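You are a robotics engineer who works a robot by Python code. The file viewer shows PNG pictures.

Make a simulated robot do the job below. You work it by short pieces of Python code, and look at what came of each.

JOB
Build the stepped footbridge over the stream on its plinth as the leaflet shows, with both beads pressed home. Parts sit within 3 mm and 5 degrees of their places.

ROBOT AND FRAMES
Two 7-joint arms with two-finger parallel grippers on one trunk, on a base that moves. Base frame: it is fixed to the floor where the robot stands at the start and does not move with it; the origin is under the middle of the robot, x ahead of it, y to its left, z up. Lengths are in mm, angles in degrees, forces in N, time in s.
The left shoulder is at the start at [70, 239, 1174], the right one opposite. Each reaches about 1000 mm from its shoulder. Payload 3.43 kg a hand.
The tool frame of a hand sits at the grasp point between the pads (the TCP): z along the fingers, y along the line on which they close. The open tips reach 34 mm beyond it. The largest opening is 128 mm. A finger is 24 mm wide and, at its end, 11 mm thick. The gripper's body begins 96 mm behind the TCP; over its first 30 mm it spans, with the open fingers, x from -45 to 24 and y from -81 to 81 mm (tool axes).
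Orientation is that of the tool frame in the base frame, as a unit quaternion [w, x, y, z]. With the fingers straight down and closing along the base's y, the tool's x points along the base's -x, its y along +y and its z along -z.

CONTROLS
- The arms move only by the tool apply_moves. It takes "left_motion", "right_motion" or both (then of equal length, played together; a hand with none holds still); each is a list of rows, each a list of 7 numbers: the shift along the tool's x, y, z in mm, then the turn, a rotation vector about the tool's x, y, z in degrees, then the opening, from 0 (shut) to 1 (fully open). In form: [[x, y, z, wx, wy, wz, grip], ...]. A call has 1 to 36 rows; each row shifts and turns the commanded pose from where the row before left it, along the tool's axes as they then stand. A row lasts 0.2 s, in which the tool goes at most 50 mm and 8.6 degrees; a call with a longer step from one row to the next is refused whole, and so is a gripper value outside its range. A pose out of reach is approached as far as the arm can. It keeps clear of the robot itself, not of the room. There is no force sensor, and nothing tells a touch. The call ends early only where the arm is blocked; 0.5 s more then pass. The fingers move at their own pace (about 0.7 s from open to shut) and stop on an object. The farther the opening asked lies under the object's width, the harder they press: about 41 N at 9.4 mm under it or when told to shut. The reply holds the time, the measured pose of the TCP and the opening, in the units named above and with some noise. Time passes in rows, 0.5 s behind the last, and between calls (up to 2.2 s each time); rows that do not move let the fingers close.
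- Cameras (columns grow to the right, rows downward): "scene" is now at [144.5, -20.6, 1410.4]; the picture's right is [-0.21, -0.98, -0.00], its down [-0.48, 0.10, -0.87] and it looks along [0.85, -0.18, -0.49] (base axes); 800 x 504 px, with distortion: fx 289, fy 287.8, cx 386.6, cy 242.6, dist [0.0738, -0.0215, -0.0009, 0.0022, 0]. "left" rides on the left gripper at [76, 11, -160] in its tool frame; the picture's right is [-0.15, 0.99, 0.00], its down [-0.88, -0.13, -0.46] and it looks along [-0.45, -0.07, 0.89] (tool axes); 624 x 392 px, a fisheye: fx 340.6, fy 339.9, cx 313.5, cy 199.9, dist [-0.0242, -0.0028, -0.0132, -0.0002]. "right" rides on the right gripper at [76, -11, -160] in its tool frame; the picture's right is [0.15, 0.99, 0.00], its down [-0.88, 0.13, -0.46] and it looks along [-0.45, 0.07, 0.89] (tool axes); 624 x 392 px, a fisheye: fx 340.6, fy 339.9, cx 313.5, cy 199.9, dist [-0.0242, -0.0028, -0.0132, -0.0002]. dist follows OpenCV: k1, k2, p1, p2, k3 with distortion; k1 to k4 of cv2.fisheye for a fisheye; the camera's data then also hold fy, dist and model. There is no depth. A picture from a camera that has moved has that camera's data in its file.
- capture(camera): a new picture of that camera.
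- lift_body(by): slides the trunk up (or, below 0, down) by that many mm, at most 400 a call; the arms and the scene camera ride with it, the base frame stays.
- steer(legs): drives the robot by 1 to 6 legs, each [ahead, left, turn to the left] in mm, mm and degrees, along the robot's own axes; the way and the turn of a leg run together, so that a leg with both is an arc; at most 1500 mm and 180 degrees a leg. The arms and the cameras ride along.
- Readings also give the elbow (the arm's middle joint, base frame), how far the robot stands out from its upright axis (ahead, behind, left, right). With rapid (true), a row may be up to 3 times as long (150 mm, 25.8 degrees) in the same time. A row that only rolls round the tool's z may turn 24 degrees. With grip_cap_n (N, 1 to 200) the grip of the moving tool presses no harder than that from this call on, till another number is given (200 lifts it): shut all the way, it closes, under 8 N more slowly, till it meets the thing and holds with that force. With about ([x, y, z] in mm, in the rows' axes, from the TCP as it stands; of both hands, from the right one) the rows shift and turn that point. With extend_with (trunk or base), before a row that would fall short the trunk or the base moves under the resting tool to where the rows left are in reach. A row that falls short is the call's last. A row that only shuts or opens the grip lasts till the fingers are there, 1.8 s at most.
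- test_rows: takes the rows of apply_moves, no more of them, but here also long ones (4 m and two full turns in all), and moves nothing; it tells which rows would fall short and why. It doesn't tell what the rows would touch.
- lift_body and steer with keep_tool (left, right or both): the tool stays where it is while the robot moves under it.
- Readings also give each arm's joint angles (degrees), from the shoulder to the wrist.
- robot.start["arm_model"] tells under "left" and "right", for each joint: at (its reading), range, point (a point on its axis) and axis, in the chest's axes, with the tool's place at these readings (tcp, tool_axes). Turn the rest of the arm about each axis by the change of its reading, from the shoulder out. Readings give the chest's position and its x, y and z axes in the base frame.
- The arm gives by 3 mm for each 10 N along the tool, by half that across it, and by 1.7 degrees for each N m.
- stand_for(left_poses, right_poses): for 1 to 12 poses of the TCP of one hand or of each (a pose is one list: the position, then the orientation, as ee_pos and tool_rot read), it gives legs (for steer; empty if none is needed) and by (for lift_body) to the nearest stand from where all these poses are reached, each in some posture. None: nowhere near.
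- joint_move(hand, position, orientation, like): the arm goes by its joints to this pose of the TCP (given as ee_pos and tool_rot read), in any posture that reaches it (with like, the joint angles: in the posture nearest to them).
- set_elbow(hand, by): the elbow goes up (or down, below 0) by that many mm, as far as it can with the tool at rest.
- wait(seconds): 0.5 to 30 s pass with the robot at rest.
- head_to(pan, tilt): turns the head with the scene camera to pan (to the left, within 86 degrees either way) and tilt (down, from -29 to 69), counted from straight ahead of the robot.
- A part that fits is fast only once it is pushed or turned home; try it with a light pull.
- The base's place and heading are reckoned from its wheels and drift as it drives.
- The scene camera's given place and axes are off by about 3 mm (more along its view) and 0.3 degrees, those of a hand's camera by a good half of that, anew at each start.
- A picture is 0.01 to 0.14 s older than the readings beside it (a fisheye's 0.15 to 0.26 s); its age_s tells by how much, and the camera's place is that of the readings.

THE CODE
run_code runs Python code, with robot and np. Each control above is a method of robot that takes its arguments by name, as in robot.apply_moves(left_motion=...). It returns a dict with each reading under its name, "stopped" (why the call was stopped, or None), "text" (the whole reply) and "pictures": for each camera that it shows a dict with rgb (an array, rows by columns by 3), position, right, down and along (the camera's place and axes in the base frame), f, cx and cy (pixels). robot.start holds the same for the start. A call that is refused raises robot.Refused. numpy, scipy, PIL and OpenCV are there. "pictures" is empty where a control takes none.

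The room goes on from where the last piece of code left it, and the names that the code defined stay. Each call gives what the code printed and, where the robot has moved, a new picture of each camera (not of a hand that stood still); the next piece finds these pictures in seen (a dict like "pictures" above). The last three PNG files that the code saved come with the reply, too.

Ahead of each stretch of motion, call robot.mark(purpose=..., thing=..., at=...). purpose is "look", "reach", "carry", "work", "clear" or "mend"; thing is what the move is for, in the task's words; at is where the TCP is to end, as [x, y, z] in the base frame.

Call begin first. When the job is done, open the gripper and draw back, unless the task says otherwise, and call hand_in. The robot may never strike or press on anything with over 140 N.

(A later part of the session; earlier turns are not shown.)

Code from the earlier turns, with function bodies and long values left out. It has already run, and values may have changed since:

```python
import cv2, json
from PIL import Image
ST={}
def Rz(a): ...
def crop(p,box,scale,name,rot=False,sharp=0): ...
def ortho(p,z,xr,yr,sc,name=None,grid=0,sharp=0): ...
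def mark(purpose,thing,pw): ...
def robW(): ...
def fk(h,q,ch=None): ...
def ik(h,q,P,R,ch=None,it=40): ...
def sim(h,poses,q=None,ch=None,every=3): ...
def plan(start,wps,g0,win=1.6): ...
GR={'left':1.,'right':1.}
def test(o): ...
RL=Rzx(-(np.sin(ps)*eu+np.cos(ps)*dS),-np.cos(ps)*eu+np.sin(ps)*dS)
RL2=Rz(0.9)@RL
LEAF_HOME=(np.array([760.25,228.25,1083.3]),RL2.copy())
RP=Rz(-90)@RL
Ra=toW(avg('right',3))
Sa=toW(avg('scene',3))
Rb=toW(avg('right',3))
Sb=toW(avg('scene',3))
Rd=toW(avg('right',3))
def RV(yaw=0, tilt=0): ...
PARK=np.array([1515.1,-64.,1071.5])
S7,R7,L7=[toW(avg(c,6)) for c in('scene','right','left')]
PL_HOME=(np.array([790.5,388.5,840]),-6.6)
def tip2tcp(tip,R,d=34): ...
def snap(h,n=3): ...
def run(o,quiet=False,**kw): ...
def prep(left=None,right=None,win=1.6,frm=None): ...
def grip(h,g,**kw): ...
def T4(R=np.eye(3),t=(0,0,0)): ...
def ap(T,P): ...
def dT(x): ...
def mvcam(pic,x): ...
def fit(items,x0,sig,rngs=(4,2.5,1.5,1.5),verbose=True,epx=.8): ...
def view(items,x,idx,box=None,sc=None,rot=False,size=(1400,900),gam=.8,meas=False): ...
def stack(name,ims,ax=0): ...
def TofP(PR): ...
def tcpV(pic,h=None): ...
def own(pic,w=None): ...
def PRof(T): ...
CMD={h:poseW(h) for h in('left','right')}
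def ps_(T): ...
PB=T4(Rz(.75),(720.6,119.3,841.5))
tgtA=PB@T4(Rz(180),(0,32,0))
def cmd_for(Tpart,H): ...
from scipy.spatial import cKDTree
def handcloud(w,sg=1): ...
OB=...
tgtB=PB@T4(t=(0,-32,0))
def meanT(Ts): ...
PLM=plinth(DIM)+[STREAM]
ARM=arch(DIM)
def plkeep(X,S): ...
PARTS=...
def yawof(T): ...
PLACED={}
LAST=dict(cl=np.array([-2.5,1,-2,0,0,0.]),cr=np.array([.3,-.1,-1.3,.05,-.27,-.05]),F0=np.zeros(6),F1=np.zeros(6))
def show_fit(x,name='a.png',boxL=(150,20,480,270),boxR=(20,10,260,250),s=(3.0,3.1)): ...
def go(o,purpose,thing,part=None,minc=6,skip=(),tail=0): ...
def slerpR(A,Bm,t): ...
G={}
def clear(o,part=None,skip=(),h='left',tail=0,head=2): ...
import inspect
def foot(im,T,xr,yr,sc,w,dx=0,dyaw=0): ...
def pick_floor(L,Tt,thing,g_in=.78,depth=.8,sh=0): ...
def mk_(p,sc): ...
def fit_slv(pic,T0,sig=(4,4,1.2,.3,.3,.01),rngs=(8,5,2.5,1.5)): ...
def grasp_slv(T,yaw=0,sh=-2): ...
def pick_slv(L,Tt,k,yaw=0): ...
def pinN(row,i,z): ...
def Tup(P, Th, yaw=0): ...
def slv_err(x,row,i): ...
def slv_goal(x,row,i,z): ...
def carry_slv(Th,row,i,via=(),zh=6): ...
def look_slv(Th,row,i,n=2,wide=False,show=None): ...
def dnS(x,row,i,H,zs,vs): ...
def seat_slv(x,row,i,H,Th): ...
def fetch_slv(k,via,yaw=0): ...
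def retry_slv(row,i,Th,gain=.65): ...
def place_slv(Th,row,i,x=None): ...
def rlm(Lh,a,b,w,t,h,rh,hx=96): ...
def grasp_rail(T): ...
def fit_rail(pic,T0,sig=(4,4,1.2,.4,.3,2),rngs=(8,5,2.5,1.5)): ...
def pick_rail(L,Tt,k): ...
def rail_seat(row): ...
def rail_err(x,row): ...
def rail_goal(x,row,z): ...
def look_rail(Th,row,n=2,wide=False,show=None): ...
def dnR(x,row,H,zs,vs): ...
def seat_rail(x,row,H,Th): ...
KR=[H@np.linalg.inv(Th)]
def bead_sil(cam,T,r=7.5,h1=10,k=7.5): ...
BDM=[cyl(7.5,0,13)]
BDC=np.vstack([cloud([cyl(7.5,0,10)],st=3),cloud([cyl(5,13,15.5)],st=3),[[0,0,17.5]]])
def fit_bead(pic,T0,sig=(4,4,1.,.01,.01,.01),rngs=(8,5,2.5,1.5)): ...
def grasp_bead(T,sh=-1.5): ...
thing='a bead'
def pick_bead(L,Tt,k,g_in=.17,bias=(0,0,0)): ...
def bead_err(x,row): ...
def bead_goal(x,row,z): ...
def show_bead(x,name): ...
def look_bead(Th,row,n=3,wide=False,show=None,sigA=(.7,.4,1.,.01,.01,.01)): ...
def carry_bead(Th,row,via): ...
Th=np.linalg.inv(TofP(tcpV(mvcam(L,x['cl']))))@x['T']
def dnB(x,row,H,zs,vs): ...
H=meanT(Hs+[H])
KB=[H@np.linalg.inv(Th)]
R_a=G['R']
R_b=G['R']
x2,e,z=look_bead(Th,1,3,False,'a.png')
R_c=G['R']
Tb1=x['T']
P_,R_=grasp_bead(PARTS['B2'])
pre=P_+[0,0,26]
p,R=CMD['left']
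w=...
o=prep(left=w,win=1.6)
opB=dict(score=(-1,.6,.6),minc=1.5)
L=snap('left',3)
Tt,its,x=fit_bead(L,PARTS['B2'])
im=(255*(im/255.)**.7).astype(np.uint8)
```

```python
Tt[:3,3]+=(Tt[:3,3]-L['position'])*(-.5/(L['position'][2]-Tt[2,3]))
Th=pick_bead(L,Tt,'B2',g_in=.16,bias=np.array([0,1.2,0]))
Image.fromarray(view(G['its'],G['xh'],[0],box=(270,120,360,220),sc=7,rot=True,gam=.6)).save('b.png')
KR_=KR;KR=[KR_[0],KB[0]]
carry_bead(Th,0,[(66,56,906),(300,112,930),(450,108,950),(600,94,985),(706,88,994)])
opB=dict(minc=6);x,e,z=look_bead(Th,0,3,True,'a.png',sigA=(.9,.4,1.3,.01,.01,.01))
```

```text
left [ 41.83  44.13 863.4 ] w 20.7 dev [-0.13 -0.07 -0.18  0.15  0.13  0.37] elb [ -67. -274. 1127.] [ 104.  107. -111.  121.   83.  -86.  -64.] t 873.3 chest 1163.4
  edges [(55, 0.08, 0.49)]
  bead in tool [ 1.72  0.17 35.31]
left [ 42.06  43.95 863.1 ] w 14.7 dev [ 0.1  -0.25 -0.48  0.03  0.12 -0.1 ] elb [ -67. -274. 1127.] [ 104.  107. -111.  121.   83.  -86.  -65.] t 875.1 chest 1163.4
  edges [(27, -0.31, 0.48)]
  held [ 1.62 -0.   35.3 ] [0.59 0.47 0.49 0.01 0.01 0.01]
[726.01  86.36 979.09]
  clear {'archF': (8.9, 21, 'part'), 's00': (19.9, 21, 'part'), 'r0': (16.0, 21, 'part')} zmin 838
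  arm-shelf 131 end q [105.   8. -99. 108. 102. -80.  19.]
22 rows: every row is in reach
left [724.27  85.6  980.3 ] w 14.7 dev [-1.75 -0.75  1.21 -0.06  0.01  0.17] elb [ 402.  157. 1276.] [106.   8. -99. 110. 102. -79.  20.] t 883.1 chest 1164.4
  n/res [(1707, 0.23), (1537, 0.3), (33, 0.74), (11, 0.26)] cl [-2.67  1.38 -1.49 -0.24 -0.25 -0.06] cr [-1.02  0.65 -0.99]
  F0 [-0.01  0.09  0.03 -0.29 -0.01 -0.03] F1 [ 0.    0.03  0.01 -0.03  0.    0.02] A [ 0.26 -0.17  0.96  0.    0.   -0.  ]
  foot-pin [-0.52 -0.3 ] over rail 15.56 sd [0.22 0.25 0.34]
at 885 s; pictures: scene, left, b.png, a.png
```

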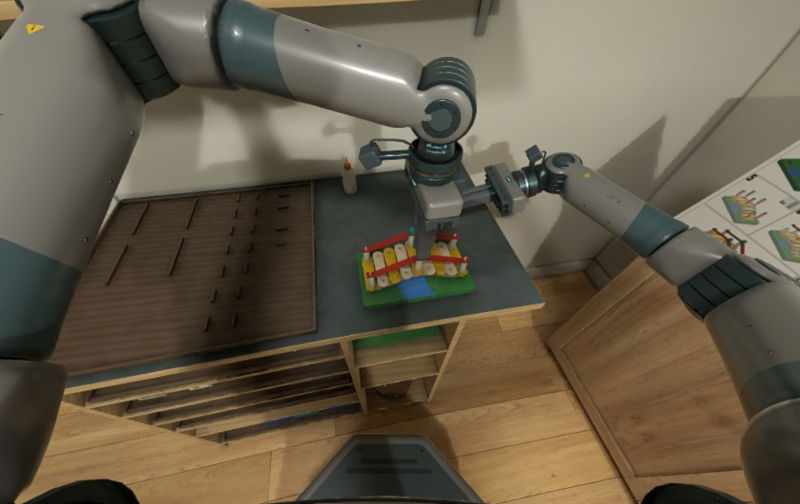

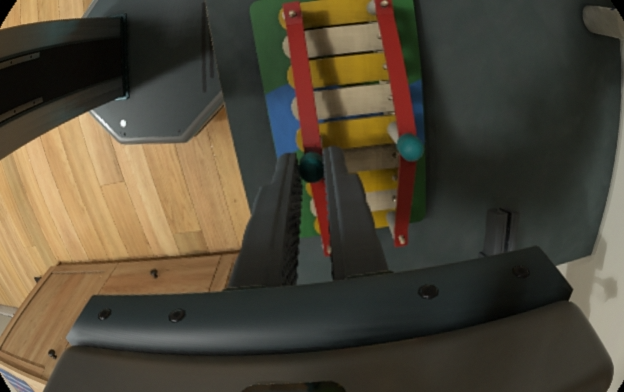

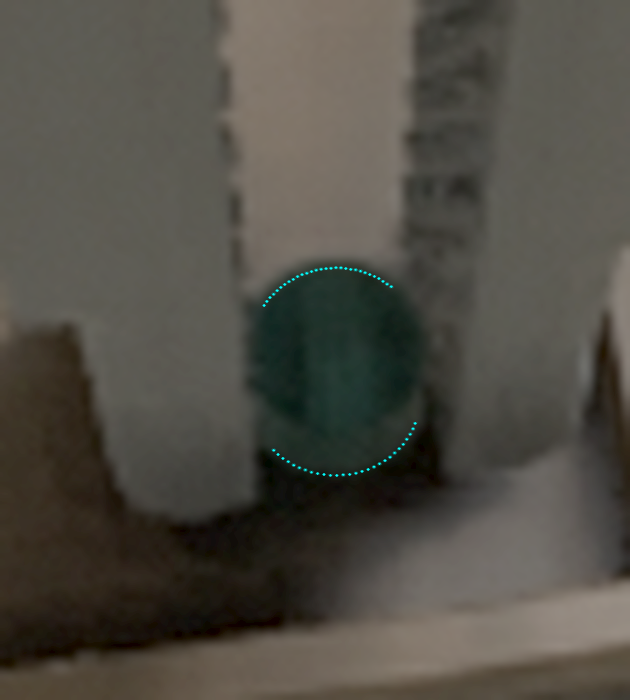

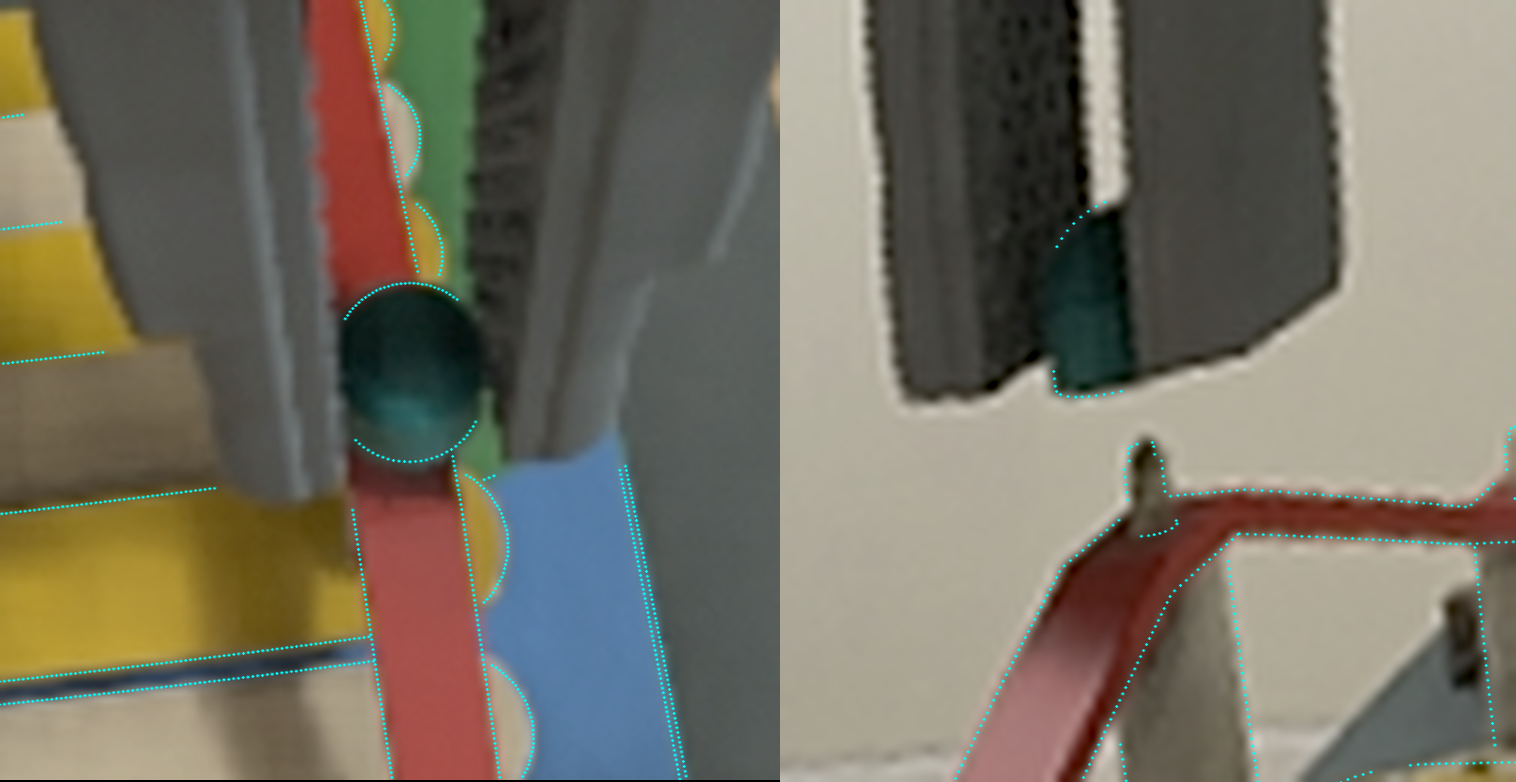

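```python
L=G['L'];Th=np.linalg.inv(TofP(tcpV(mvcam(L,x['cl']))))@x['T'];print(Th[:3,3])
H0=np.linalg.inv(TofP(CMD['left']))@x['T'];Hp=meanT(KR)@Th;H=meanT([H0,H0,Hp]);Hs=[H0]
mark('work',thing,cmd_for(bead_goal(x,0,0),H)[0])
dnB(x,0,H,(9.6,3.5),(1.8,1.5));x,e,z=look_bead(Th,0,3,False,'a.png')
if z<5.5 and np.abs(e).max()<1.2:
    Hs.append(np.linalg.inv(TofP(CMD['left']))@x['T']);H=meanT(Hs+[H])
    dnB(x,0,H,(-8.3,),(1.3,));x,e,z=look_bead(Th,0,3,False,'b.png');print('give',z+8.3);R_a=G['R']
```

```text
[ 1.37 -0.18 34.34]
left [726.54  87.6  968.6 ] w 14.7 dev [ 0.21  0.93  1.71  0.08 -0.07  0.1 ] elb [ 399.  158. 1265.] [ 105.    8. -100.  110.  101.  -78.   20.] t 887.5 chest 1164.4
  n/res [(1717, 0.24), (1457, 0.3), (29, 0.43), (9, 0.38)] cl [-3.37  2.81 -1.87 -0.45 -0.21 -0.12] cr [-1.14  0.59 -1.06]
  F0 [-0.    0.07  0.03 -0.32 -0.02 -0.01] F1 [-0.    0.02  0.01  0.08  0.    0.03] A [-0.18 -0.09 -0.03  0.    0.   -0.  ]
  foot-pin [ 0.02 -0.41] over rail 3.47 sd [0.23 0.26 0.36]
left [726.29  86.36 965.  ] w 14.7 dev [-0.14 -0.3   9.86  0.06 -0.1  -0.07] elb [ 402.  163. 1264.] [ 104.    8. -100.  110.  100.  -78.   20.] t 893.8 chest 1165.0
  n/res [(1707, 0.25), (1464, 0.31), (32, 0.27), (6, 0.25)] cl [-3.39  1.84 -1.23 -0.43 -0.03 -0.17] cr [ 0.89 -0.71 -1.04]
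  F0 [-0.    0.04  0.03 -0.07 -0.02 -0.02] F1 [-0.02  0.03  0.01 -0.03  0.    0.02] A [-0.17 -0.1  -0.36  0.    0.    0.  ]
  foot-pin [-0.03 -0.33] over rail -0.12 sd [0.25 0.23 0.52]
give 8.181751907640933
at 896 s; pictures: scene, left, a.png, b.png
```

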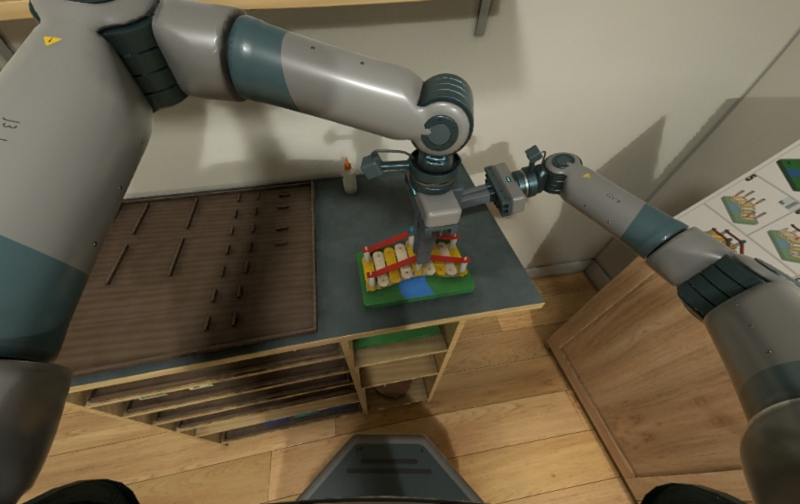

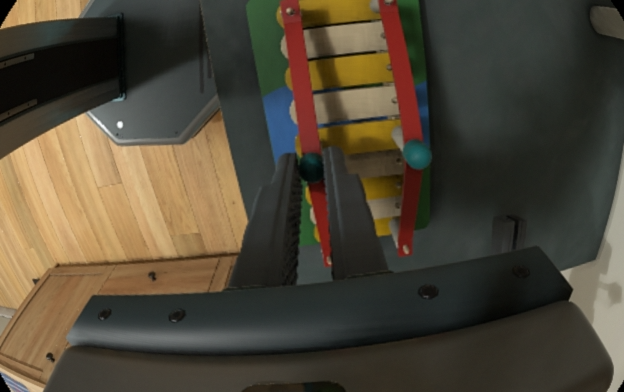

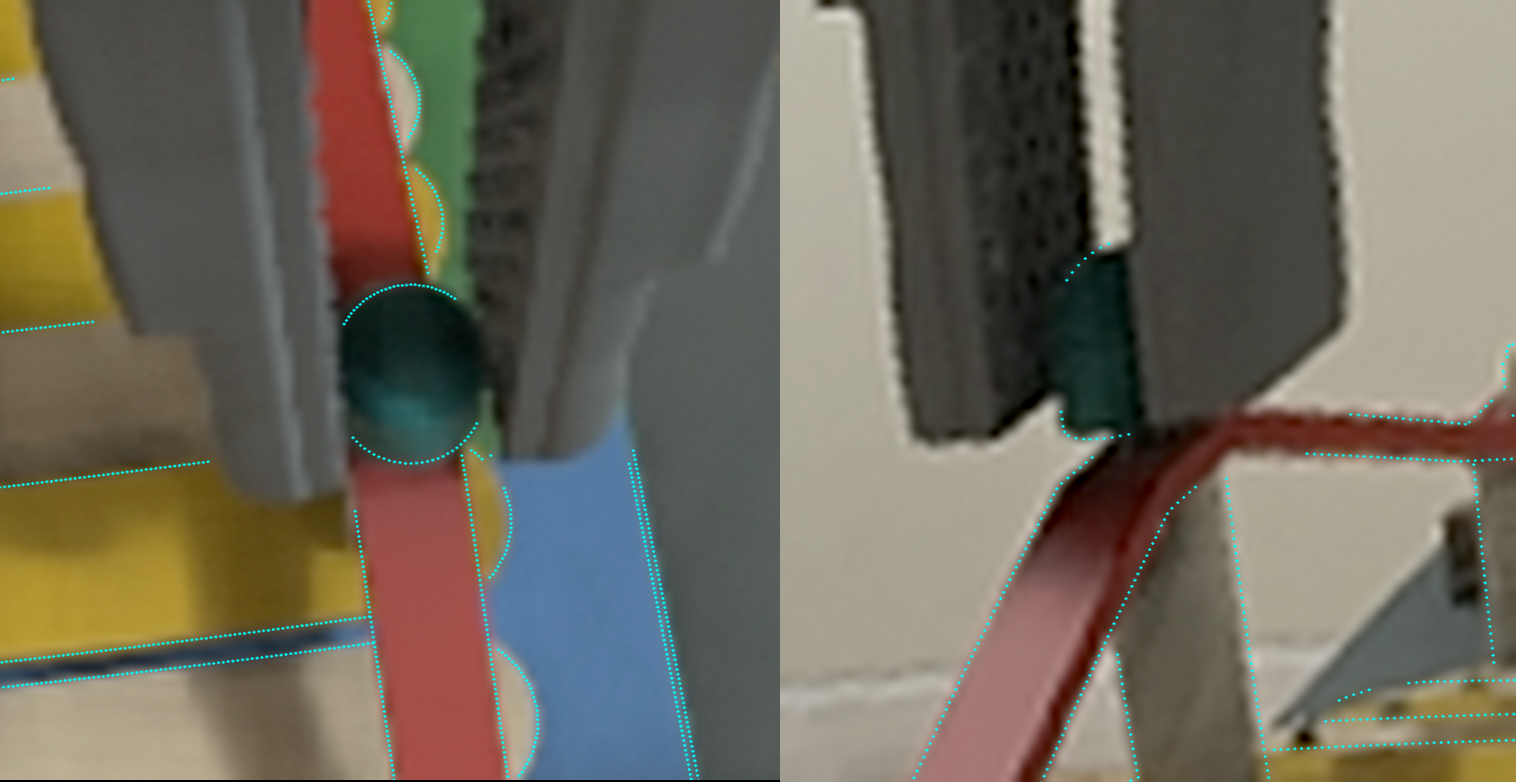

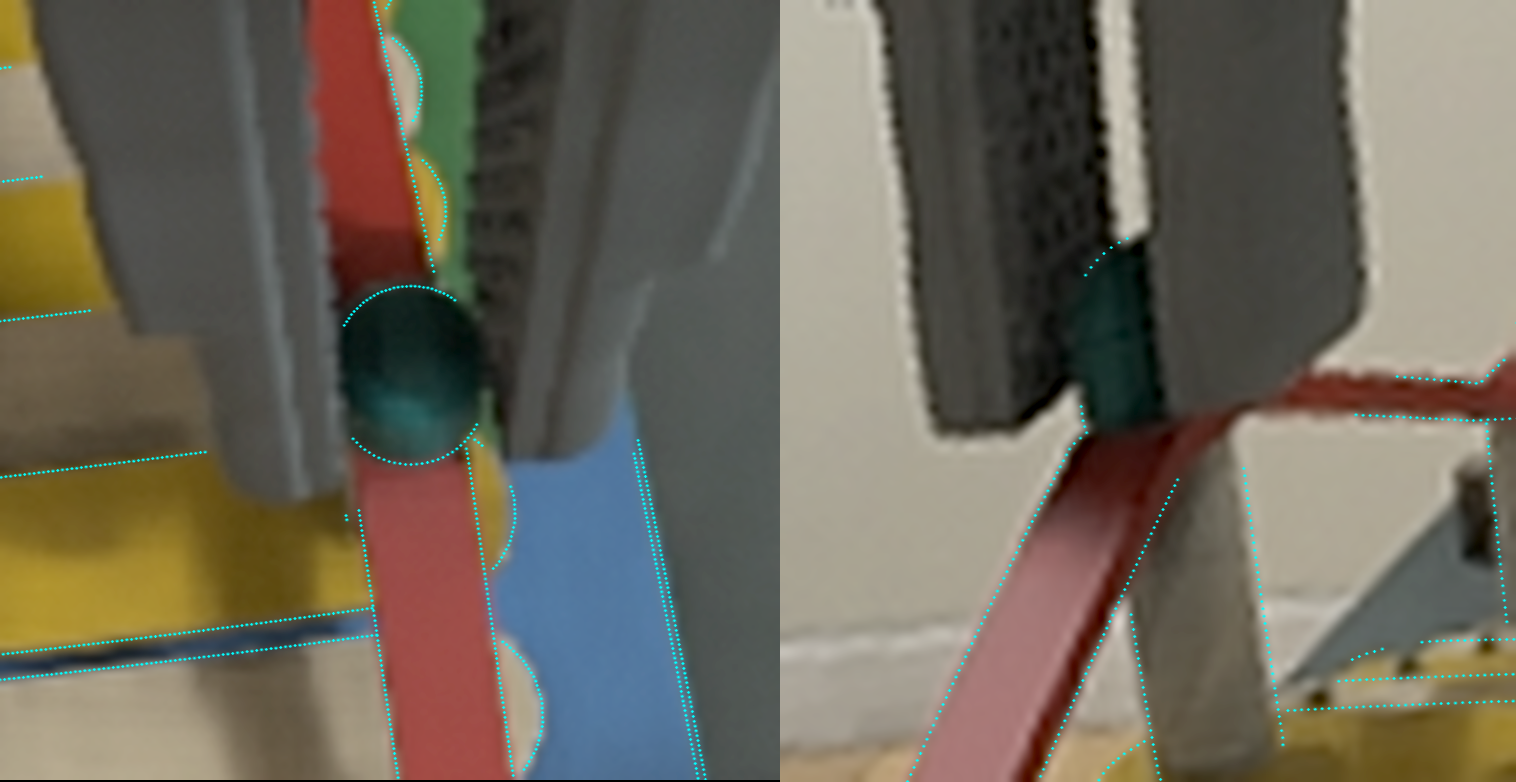

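```python
dnB(x,0,H,(0,2.2),(2.5,1));R_c=snap('right',3)
stack('b.png',[crop(p_,(25,20,150,215),4.4,None,False,.5) for p_ in(R_a,R_c)],1)
a,b=[cv2.cvtColor(p_.get('rgbf',p_['rgb']).astype(np.float32),cv2.COLOR_RGB2GRAY) for p_ in(R_a,R_c)]
for nm,(x0,y0,x1,y1) in dict(bead=(92,35,115,60),railend=(35,150,65,180),plinth=(20,205,60,240)).items():
    print(nm,np.round(cv2.phaseCorrelate(a[y0:y1,x0:x1].astype(np.float64),b[y0:y1,x0:x1].astype(np.float64),cv2.createHanningWindow((x1-x0,y1-y0),cv2.CV_64F))[0],2))
```

```text
left [725.93  86.82 966.8 ] w 14.7 dev [-0.48 -0.02  1.16 -0.05 -0.11 -0.07] elb [ 400.  160. 1265.] [104.   8. -99. 110. 101. -79.  20.] t 899.9 chest 1164.2
bead [-4.13 11.67]
railend [-0.91 -3.03]
plinth [ 0.1  -0.56]
at 901 s; pictures: scene, b.png
```

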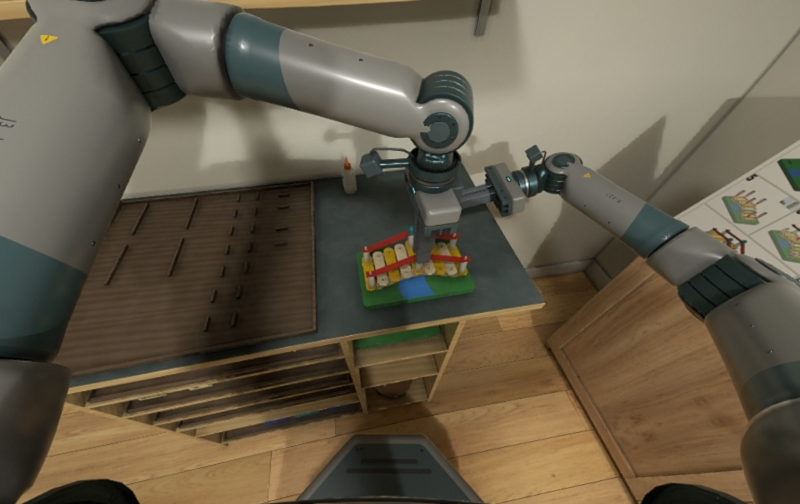

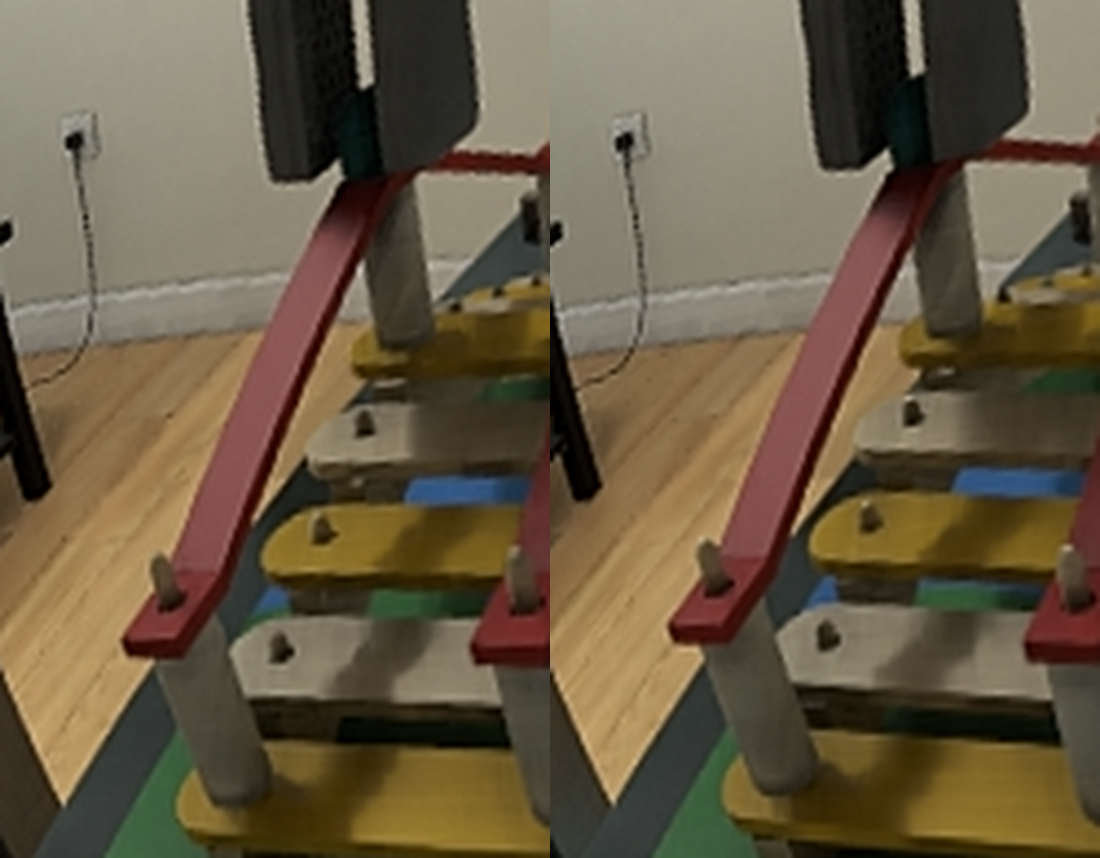

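```python
dnB(x,0,H,(-2,),(1.5,));mark('clear',thing,CMD['left'][0]);grip('left',.21)
L,R=snap('left',3),snap('right',4);x=bead_fit(L,R,BDM,None,opB,sigA=(.5,.5,1,.01,.01,.01),T0=bead_goal(x,0,0));bead_err(x,0);G.update(x=x,L=L,R=R);show_fit(x,'a.png',boxL=(200,0,480,290),boxR=(10,0,260,260),s=(2.9,3.3))
OB['b0']=ap(x['T'],BDC);PLACED['b0']=(BDM,x['T'],opB);R_done=R
print({k:np.round(x[k][:3],1).tolist() for k in PLACED if k in x})
print(ps_(PL_HOME) if hasattr(PL_HOME,'shape') and PL_HOME.shape==(4,4) else PL_HOME, LEAF_HOME, robW())
```

```text
left [725.49  87.97 965.  ] w 14.7 dev [-0.92  1.13  3.56 -0.05 -0.11 -0.07] elb [ 399.  164. 1266.] [ 104.    8. -100.  110.  101.  -78.   20.] t 904.4 chest 1164.4
left [726.18  88.86 962.3 ] w 26.9 dev [-0.22  2.02  0.86 -0.18 -0.   -0.07] elb [ 402.  160. 1264.] [ 104.    8. -100.  110.  100.  -78.   20.] t 905.2 chest 1164.2
  n/res [(1737, 0.25), (1441, 0.32), (50, 0.37), (19, 0.2)] cl [-3.05  0.99 -1.52 -0.27 -0.06 -0.1 ] cr [ 0.12 -0.73 -1.07]
  F0 [-0.01  0.06  0.03 -0.2  -0.02 -0.02] F1 [-0.03  0.05  0.01 -0.08  0.    0.02] A [-0.08  0.21 -0.09 -0.    0.   -0.  ]
  foot-pin [-0.07  0.1 ] over rail -0.09 sd [0.23 0.18 0.3 ]
{'t0': [0.1, -0.1, -0.1], 't4': [-0.2, -0.2, -0.1], 't2': [-0.2, 0.1, 0.1], 't-2': [0.4, 0.2, 0.0], 't-4': [0.4, -0.2, -0.1], 't3': [0.3, 0.2, -0.1], 't1': [-0.1, -0.3, -0.2], 't-1': [0.3, -0.1, -0.0], 't-3': [0.4, -0.1, -0.0], 's04': [-0.1, 0.1, 0.0], 's14': [0.1, -0.1, 0.0], 's10': [0.1, 0.0, 0.0], 's00': [-0.1, -0.0, -0.0], 's0-4': [0.0, -0.1, -0.0], 's1-4': [0.0, -0.1, -0.0], 'r1': [0.2, 0.0, 0.1], 'r0': [0.2, -0.1, 0.1], 'b1': [0.0, 0.2, 0.0]}
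(array([790.5, 388.5, 840. ]), -6.6) (array([ 760.25,  228.25, 1083.3 ]), array([[-0.51, -0.01, -0.86],
       [ 0.43,  0.87, -0.26],
       [ 0.75, -0.5 , -0.43]])) [ 582.23 -363.45   80.1 ]
at 907 s; pictures: scene, left, a.png
```

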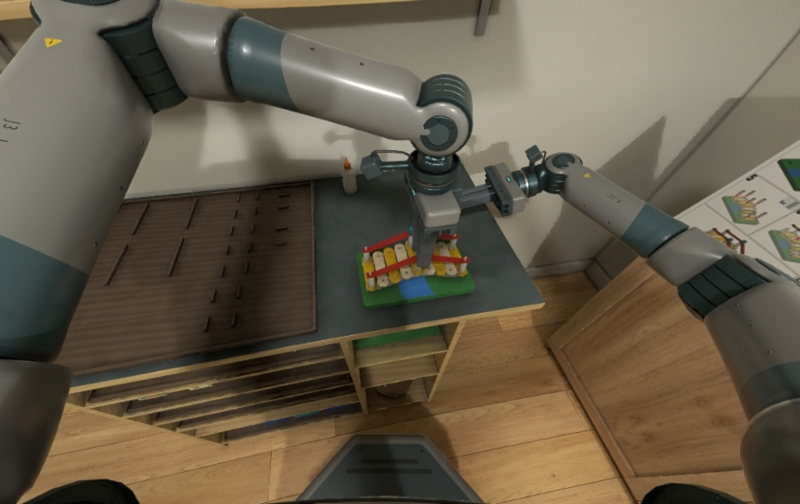

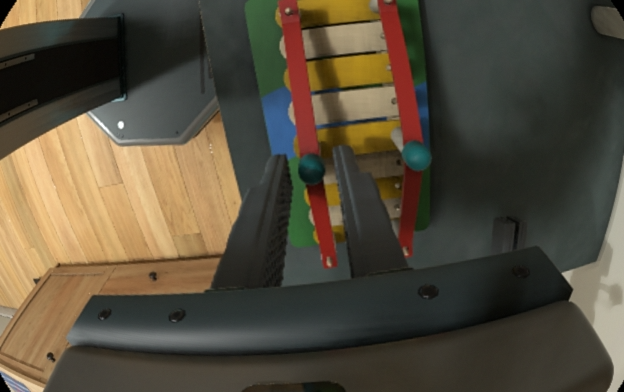

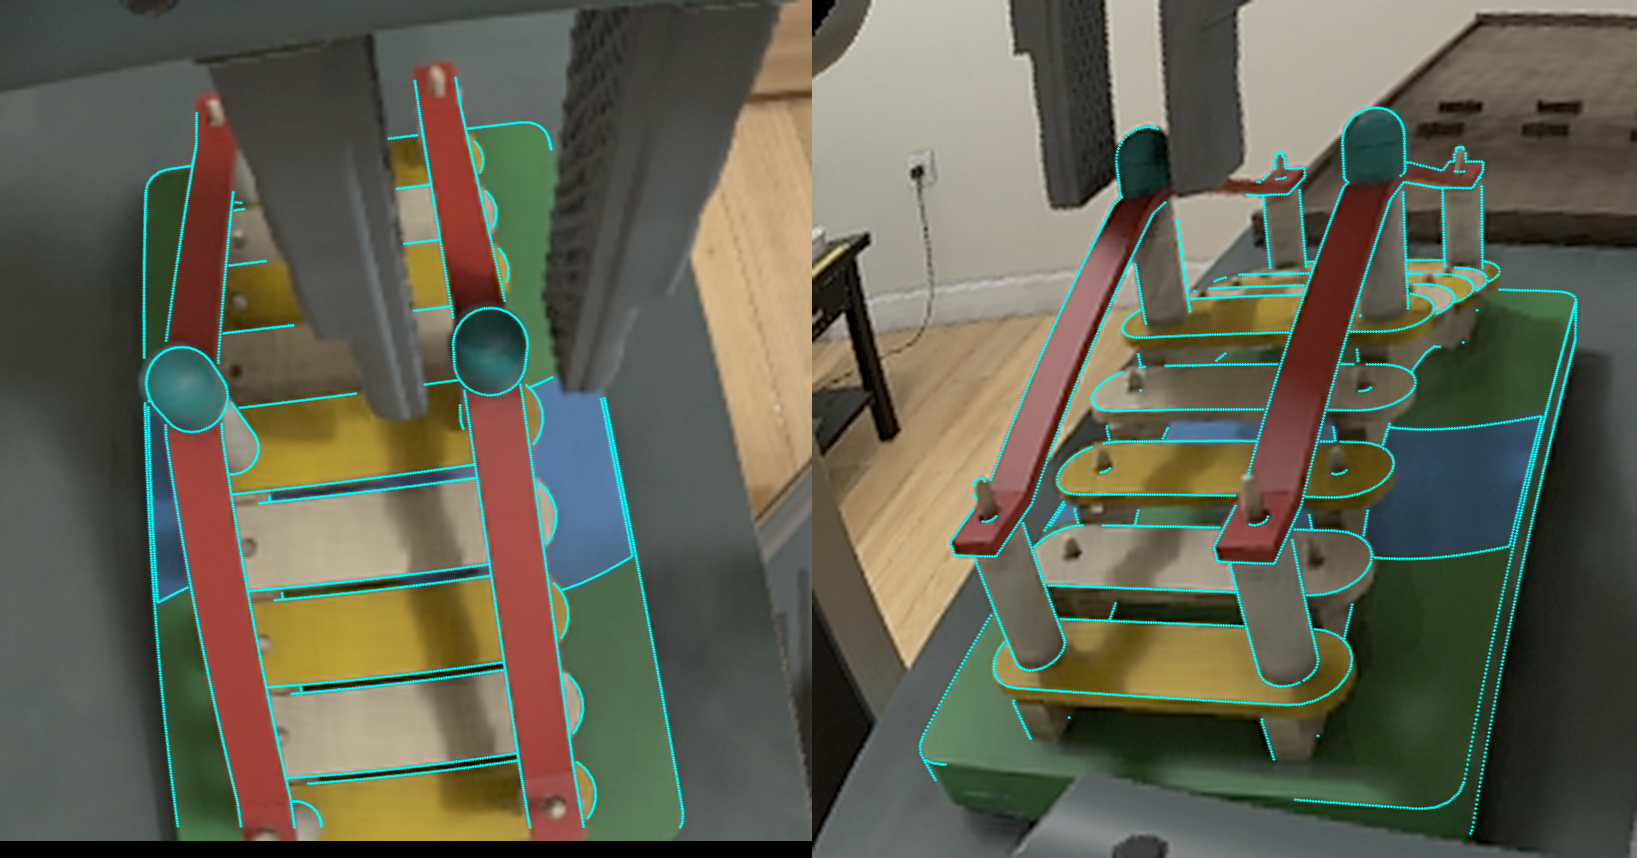

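```python
print(RL,RL2,RP,PARK,sep='\n');print(CMD['right'],GR,ST['right_joint angles'],ST['left_joint angles'])
for n in('R4','R5','Ra','Rb','Rc','Rd','R7'): 
    p_=globals()[n];print(n,[k for k in p_ if k not in('rgb','rgbf','f','cx','cy','fy','dist','model','right','down','along','position')],p_.get('tcp'),p_.get('q'))
Image.fromarray(np.vstack([np.hstack([Ra['rgb'],Rb['rgb'],Rd['rgb']]),np.hstack([cv2.resize(Sa['rgb'],(624,392)),cv2.resize(Sb['rgb'],(624,392)),cv2.resize(S7['rgb'],(624,392))])])).save('a.png')
```

```text
[[-0.5   0.   -0.87]
 [ 0.43  0.87 -0.25]
 [ 0.75 -0.5  -0.43]]
[[-0.51 -0.01 -0.86]
 [ 0.43  0.87 -0.26]
 [ 0.75 -0.5  -0.43]]
[[ 0.43  0.87 -0.25]
 [ 0.5   0.    0.87]
 [ 0.75 -0.5  -0.43]]
[1515.1  -64.  1071.5]
(array([841.42, 253.94, 899.3 ]), array([[-0.27,  0.09, -0.96],
       [ 0.04,  1.  ,  0.08],
       [ 0.96, -0.02, -0.27]])) {'left': 0.21, 'right': 0.019999999999999997} [54.2, 41.3, -57.2, 75.8, -44.0, 69.0, -82.8] [104.0, 8.2, -99.6, 109.8, 100.5, -78.5, 19.9]
R4 ['age_s'] None None
R5 ['age_s'] None None
Ra ['age_s'] None None
Rb ['age_s'] None None
Rc ['age_s'] None None
Rd ['age_s'] None None
R7 ['age_s', 'h', 'w'] None None
at 907 s; pictures: a.png
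```

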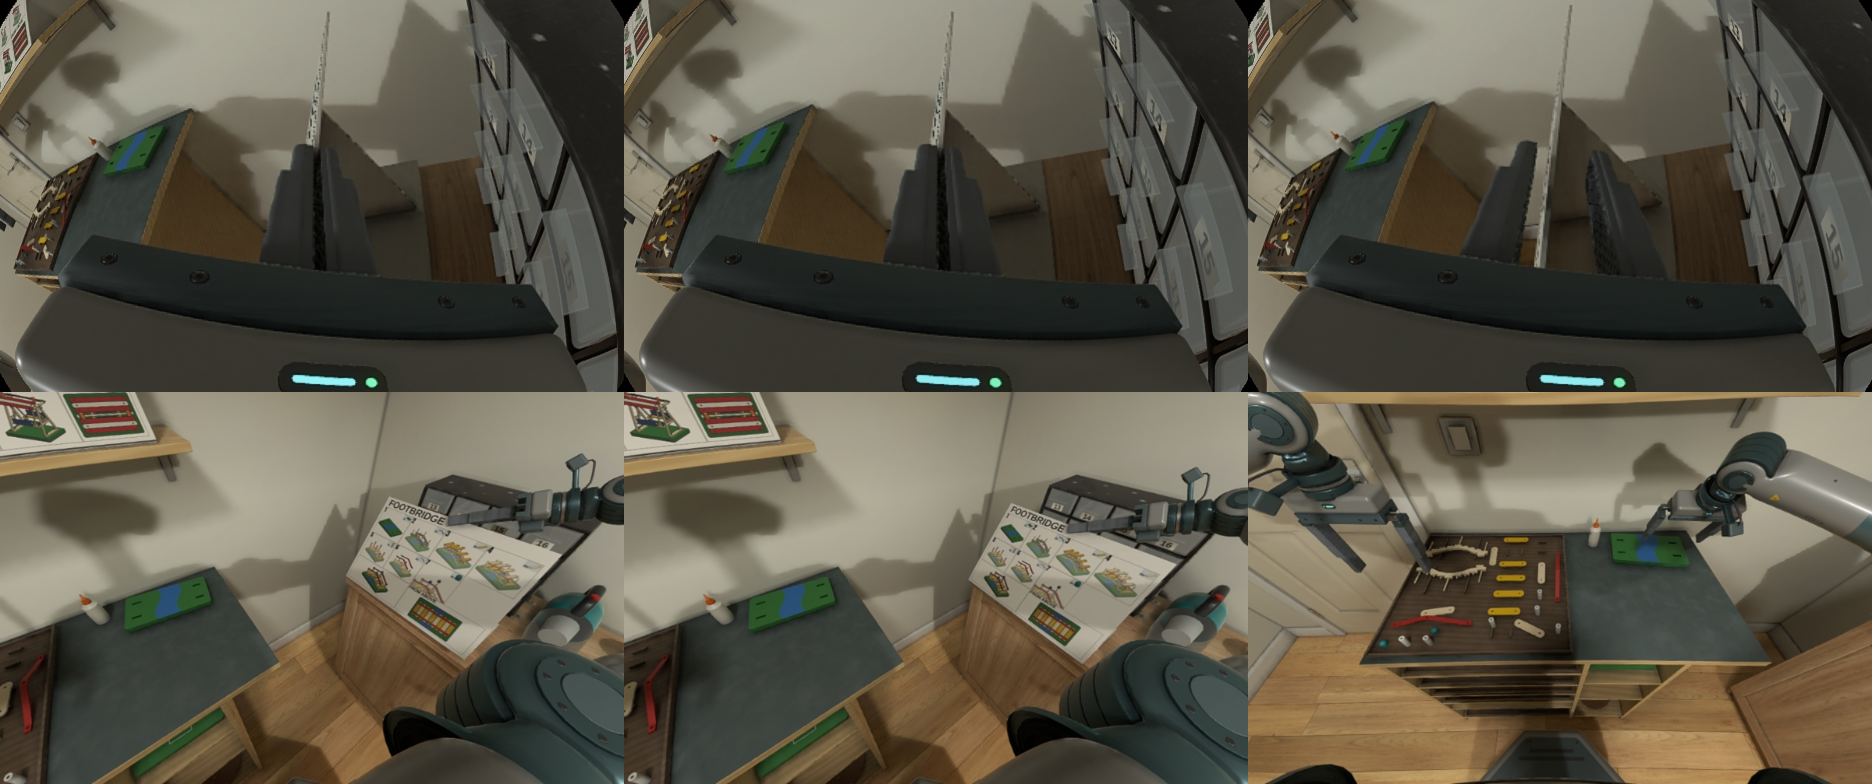

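```python
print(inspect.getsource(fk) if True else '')
TH_=T4(RL2,LEAF_HOME[0]);TP_=T4(RP,PARK)
uu=np.linspace(530,950,22);ss=np.linspace(0,1,16)
LF=np.array([[u,74+151*s,825.5+261.5*s] for u in uu for s in ss]+[[u,74+191*s,826] for u in uu for s in ss]+[[u,190+75*s,1026-200*s] for u in(635,845) for s in ss])
LFP=ap(TP_@np.linalg.inv(TH_),LF);print(LFP.min(0),LFP.max(0))
ORG=np.array([[u,v,z] for u in(1645,1700) for v in np.linspace(-300,150,16) for z in np.linspace(813,1140,12)])
SHF=np.array([[u,v,z] for u in np.linspace(-20,985,50) for v in(288,340,400,460) for z in(1262,1290)])
def armpts(h,q,ch=None):
    p,R,pts,axs=fk(h,q,ch);return np.vstack([np.linspace(pts[1],pts[3],12),np.linspace(pts[3],pts[5],12),np.linspace(pts[5],p-R[:,2]*140,4)]),p,R,pts
def simR(poses,q=None,X=np.eye(4),obs=None,every=3,w=40):
    q=ST['right_joint angles'] if q is None else q;obs=obs or dict(leaf=LFP,org=ORG,shelf=SHF);tr={k:cKDTree(v) for k,v in obs.items()};hc=handcloud(w,-1);Xi=np.linalg.inv(X)
    for i,(P,R) in enumerate(poses):
        Pl,Rl=PRof(Xi@T4(R,P));q,e,pts=ik('right',q,Pl,Rl);A=ap(X,armpts('right',q)[0]);Hc=hc@R.T+P
        if i%every==0 or i==len(poses)-1 or e>2: print(i,np.round(P),'q',np.round(q),'e %.1f'%e,'elb',np.round(ap(X,pts[3])),{k:(int(t.query(A)[0].min()),int(t.query(Hc)[0].min())) for k,t in tr.items()})
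    return q
rb=robW();XS=T4(Rz(89.8),(807,-399,0))@np.linalg.inv(T4(Rz(rb[2]),(rb[0],rb[1],0)))
Pv,Rv=PRof(np.linalg.inv(XS)@T4(Rz(-68)@RL,(1390,40,1135)));print(Pv)
p,R=CMD['right']
wr=[dict(p=p+[25,-4,22],v=25),dict(p=(1010,200,1010),R=slerpR(R,Rv,.3)),dict(p=(1150,80,1100),R=slerpR(R,Rv,.7),g=.2),dict(p=Pv,R=Rv,g=.4)]
oR=prep(right=wr,win=1.6);q1=simR(oR['right'][0]);test(oR)
ups=np.array([.5,0,.866])
w2=[dict(p=PARK+ups*50+[-10,0,30],R=RP),dict(p=PARK+ups*30),dict(p=PARK)]
ps2,_=plan(PRof(XS@T4(Rv,Pv)),w2,.4);q2=simR(ps2,q1,XS,every=2)
```

```text
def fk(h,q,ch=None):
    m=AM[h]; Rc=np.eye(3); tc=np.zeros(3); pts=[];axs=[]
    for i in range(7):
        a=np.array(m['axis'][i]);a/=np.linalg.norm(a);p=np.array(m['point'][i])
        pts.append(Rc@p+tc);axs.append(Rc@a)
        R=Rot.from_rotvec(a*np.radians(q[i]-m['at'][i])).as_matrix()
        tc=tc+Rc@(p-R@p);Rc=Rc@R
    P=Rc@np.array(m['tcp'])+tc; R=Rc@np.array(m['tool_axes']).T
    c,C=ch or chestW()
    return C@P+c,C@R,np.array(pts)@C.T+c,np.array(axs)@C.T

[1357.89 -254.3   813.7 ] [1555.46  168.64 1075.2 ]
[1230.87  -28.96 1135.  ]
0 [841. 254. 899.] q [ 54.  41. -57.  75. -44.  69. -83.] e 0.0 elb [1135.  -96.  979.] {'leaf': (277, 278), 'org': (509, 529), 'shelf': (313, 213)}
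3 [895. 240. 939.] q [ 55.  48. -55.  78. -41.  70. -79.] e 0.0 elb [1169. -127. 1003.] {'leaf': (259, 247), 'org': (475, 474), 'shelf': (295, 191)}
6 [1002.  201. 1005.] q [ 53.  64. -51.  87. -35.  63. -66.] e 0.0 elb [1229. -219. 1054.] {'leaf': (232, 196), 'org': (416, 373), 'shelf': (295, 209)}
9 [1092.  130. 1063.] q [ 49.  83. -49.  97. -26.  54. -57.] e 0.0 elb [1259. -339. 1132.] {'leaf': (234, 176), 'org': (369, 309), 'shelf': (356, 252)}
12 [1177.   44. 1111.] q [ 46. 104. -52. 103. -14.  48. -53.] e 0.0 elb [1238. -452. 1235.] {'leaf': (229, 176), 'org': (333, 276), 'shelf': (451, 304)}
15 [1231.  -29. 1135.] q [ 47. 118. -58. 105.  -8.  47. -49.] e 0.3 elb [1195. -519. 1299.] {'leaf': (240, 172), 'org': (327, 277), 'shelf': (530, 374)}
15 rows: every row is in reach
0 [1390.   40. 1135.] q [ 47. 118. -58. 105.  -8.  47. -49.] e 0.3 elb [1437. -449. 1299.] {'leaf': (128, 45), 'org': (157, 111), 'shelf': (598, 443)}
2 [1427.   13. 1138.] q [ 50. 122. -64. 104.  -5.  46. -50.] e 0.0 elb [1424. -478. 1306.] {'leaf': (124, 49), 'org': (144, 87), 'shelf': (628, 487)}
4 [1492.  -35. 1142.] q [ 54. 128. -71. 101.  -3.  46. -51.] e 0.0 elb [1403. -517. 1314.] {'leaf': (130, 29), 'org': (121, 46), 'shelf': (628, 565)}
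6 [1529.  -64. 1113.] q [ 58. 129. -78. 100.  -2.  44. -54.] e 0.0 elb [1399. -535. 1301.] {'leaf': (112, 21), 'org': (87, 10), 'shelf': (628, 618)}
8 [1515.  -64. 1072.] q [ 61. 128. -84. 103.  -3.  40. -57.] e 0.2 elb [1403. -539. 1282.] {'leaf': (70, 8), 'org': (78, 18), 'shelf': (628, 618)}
at 910 s; pictures: scene
```

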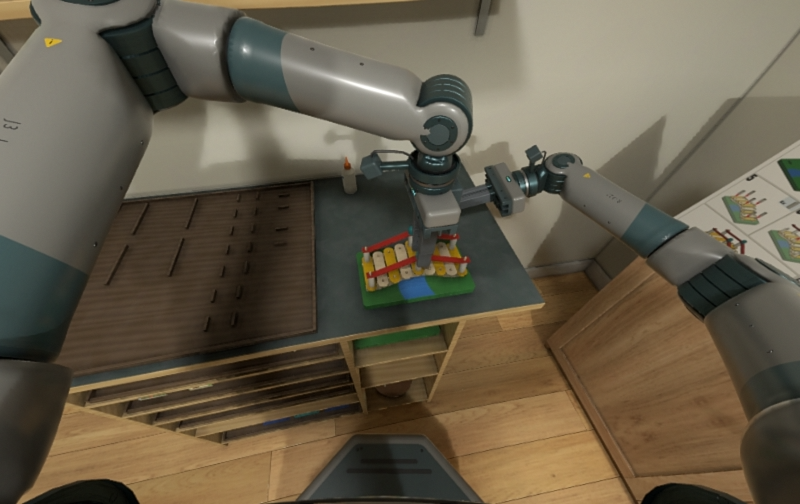

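```python
def pushpose(Tpl,gap=0,tilt=12,z=830.5):
    R=RV(yawof(Tpl),tilt);tip=ap(Tpl,[0,-70-11.7-gap,0]);tip[2]=z;return tip2tcp(tip,R),R
P_,R_=pushpose(PB,7);P_=P_+[2.5,-1.,0];p,R=CMD['left'];print(P_)
wl=[dict(p=p+[0,0,18],v=16),dict(p=(725,70,992),v=24),dict(p=(724,30,965),R=slerpR(R,R_,.55),g=.45),dict(p=P_+[0,-6,50],R=R_,g=.8),dict(p=P_+[0,0,10],v=20),dict(p=P_,v=8)]
o=prep(left=wl,right=wr,win=1.6);sim('left',o['left'][0]);c=clear(o,skip=('obs',))
if c>4 and test(o):
    mark('reach','the plinth',P_);r=run(o)
    L=snap('left',3);Sc=snap('scene',2)
    its=[lambda x:(L,PLM,PB@dT(x['A']),[own(L)]+[(pp,Tp,-.8) for pp,Tp,_ in PLACED.values()]+[(ARM,tgtA,-.8),(ARM,tgtB,-.8)],dict(minc=6,keep=plkeep))]
    x=fit(its,dict(A=np.zeros(6)),dict(A=[4,4,2,.3,.3,1]),rngs=(8,5,2.5,1.5));Tq=PB@dT(x['A']);P,R=tcpV(L)
    print('tip centre in plinth frame',ap(np.linalg.inv(Tq),P+R[:,2]*34),'yaw',np.degrees(np.arctan2(*(Tq[:3,:3].T@R[:,1])[[1,0]])))
    Image.fromarray(view(its,x,[0],box=(80,60,550,300),sc=3,rot=True)).save('a.png')
```

```text
[724.35  22.54 863.76]
0 [726.  87. 961.] q [ 104.    8. -100.  109.  100.  -79.   20.] e 0.0 elb [ 404.  162. 1260.] wr [ 727.   86. 1197.]
3 [725.  72. 988.] q [106.   8. -98. 111. 103. -79.  23.] e 0.0 elb [ 403.  157. 1280.] wr [ 725.   70. 1224.]
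6 [725.  51. 979.] q [ 108.    7. -100.  116.  100.  -75.   51.] e 0.0 elb [ 409.  153. 1292.] wr [ 718.   39. 1215.]
9 [724.  33. 967.] q [ 110.    5. -102.  120.   95.  -73.   80.] e 0.0 elb [ 424.  147. 1303.] wr [ 715.    8. 1201.]
12 [724.  24. 940.] q [ 110.    2. -106.  123.   90.  -72.  109.] e 0.0 elb [ 447.  144. 1299.] wr [ 718.  -15. 1173.]
15 [724.  18. 908.] q [ 108.   -2. -109.  123.   85.  -72.  134.] e 0.0 elb [ 473.  143. 1283.] wr [ 725.  -31. 1139.]
18 [724.  23. 866.] q [ 104.   -3. -113.  122.   80.  -71.  136.] e 0.1 elb [ 481.  148. 1252.] wr [ 725.  -27. 1097.]
19 [724.  23. 864.] q [ 103.   -3. -114.  122.   80.  -71.  136.] e 0.0 elb [ 481.  149. 1250.] wr [ 725.  -26. 1095.]
  clear {'plinth': (8.1, 17, 'hand'), 'archF': (9.0, 6, 'hand'), 's00': (15.6, 1, 'hand'), 'r0': (11.7, 1, 'hand'), 'b0': (1.4, 6, 'hand')} zmin 828
at 910 s; pictures: none, as the robot has not moved
```

```python
wl=[dict(p=p+[0,0,20],v=16),dict(p=(725,76,998),v=22,R=slerpR(R,R_,.06)),dict(p=(724,30,985),R=slerpR(R,R_,.5),g=.4),dict(p=P_+[0,-7,52],R=R_,g=.8),dict(p=P_+[0,0,10],v=20),dict(p=P_,v=8)]
o=prep(left=wl,right=wr,win=1.6);c=clear(o,skip=('obs',))
if c>4 and test(o):
    mark('reach','the plinth',P_);r=run(o)
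    L=snap('left',3);Sc=snap('scene',2)
    its=[lambda x:(L,PLM,PB@dT(x['A']),[own(L)]+[(pp,Tp,-.8) for pp,Tp,_ in PLACED.values()]+[(ARM,tgtA,-.8),(ARM,tgtB,-.8)],dict(minc=6,keep=plkeep))]
    x=fit(its,dict(A=np.zeros(6)),dict(A=[4,4,2,.3,.3,1]),rngs=(8,5,2.5,1.5));Tq=PB@dT(x['A']);P,R=tcpV(L)
    print('tip centre in plinth frame',ap(np.linalg.inv(Tq),P+R[:,2]*34),'yaw',np.degrees(np.arctan2(*(Tq[:3,:3].T@R[:,1])[[1,0]])))
    Image.fromarray(view(its,x,[0],box=(80,60,550,300),sc=3,rot=True)).save('a.png')
```

```text
clear {'plinth': (8.0, 16, 'hand'), 'archF': (13.0, 1, 'hand'), 's00': (20.3, 1, 'hand'), 'r0': (16.4, 1, 'hand'), 'b0': (6.3, 1, 'hand')} zmin 828
18 rows: every row is in reach
left [722.95  22.47 865.2 ] w 101.7 dev [-1.4  -0.07  1.44  0.13 -0.25  0.19] elb [ 478.  152. 1254.] [ 102.   -3. -114.  122.   78.  -71.  138.] t 917.2 chest 1172.4
right [1233.35  -28.4  1132.4 ] w 51.7 dev [ 2.49  0.55 -2.6  -0.2   0.26 -0.17] elb [1196. -523. 1307.] [ 47. 118. -60. 106.  -6.  46. -50.] t 917.2 chest 1172.4
  edges [(189, -0.03, 0.25)]
tip centre in plinth frame [ -1.36 -90.49 -11.18] yaw 179.9282336924139
at 919 s; pictures: scene, right, left, a.png
```

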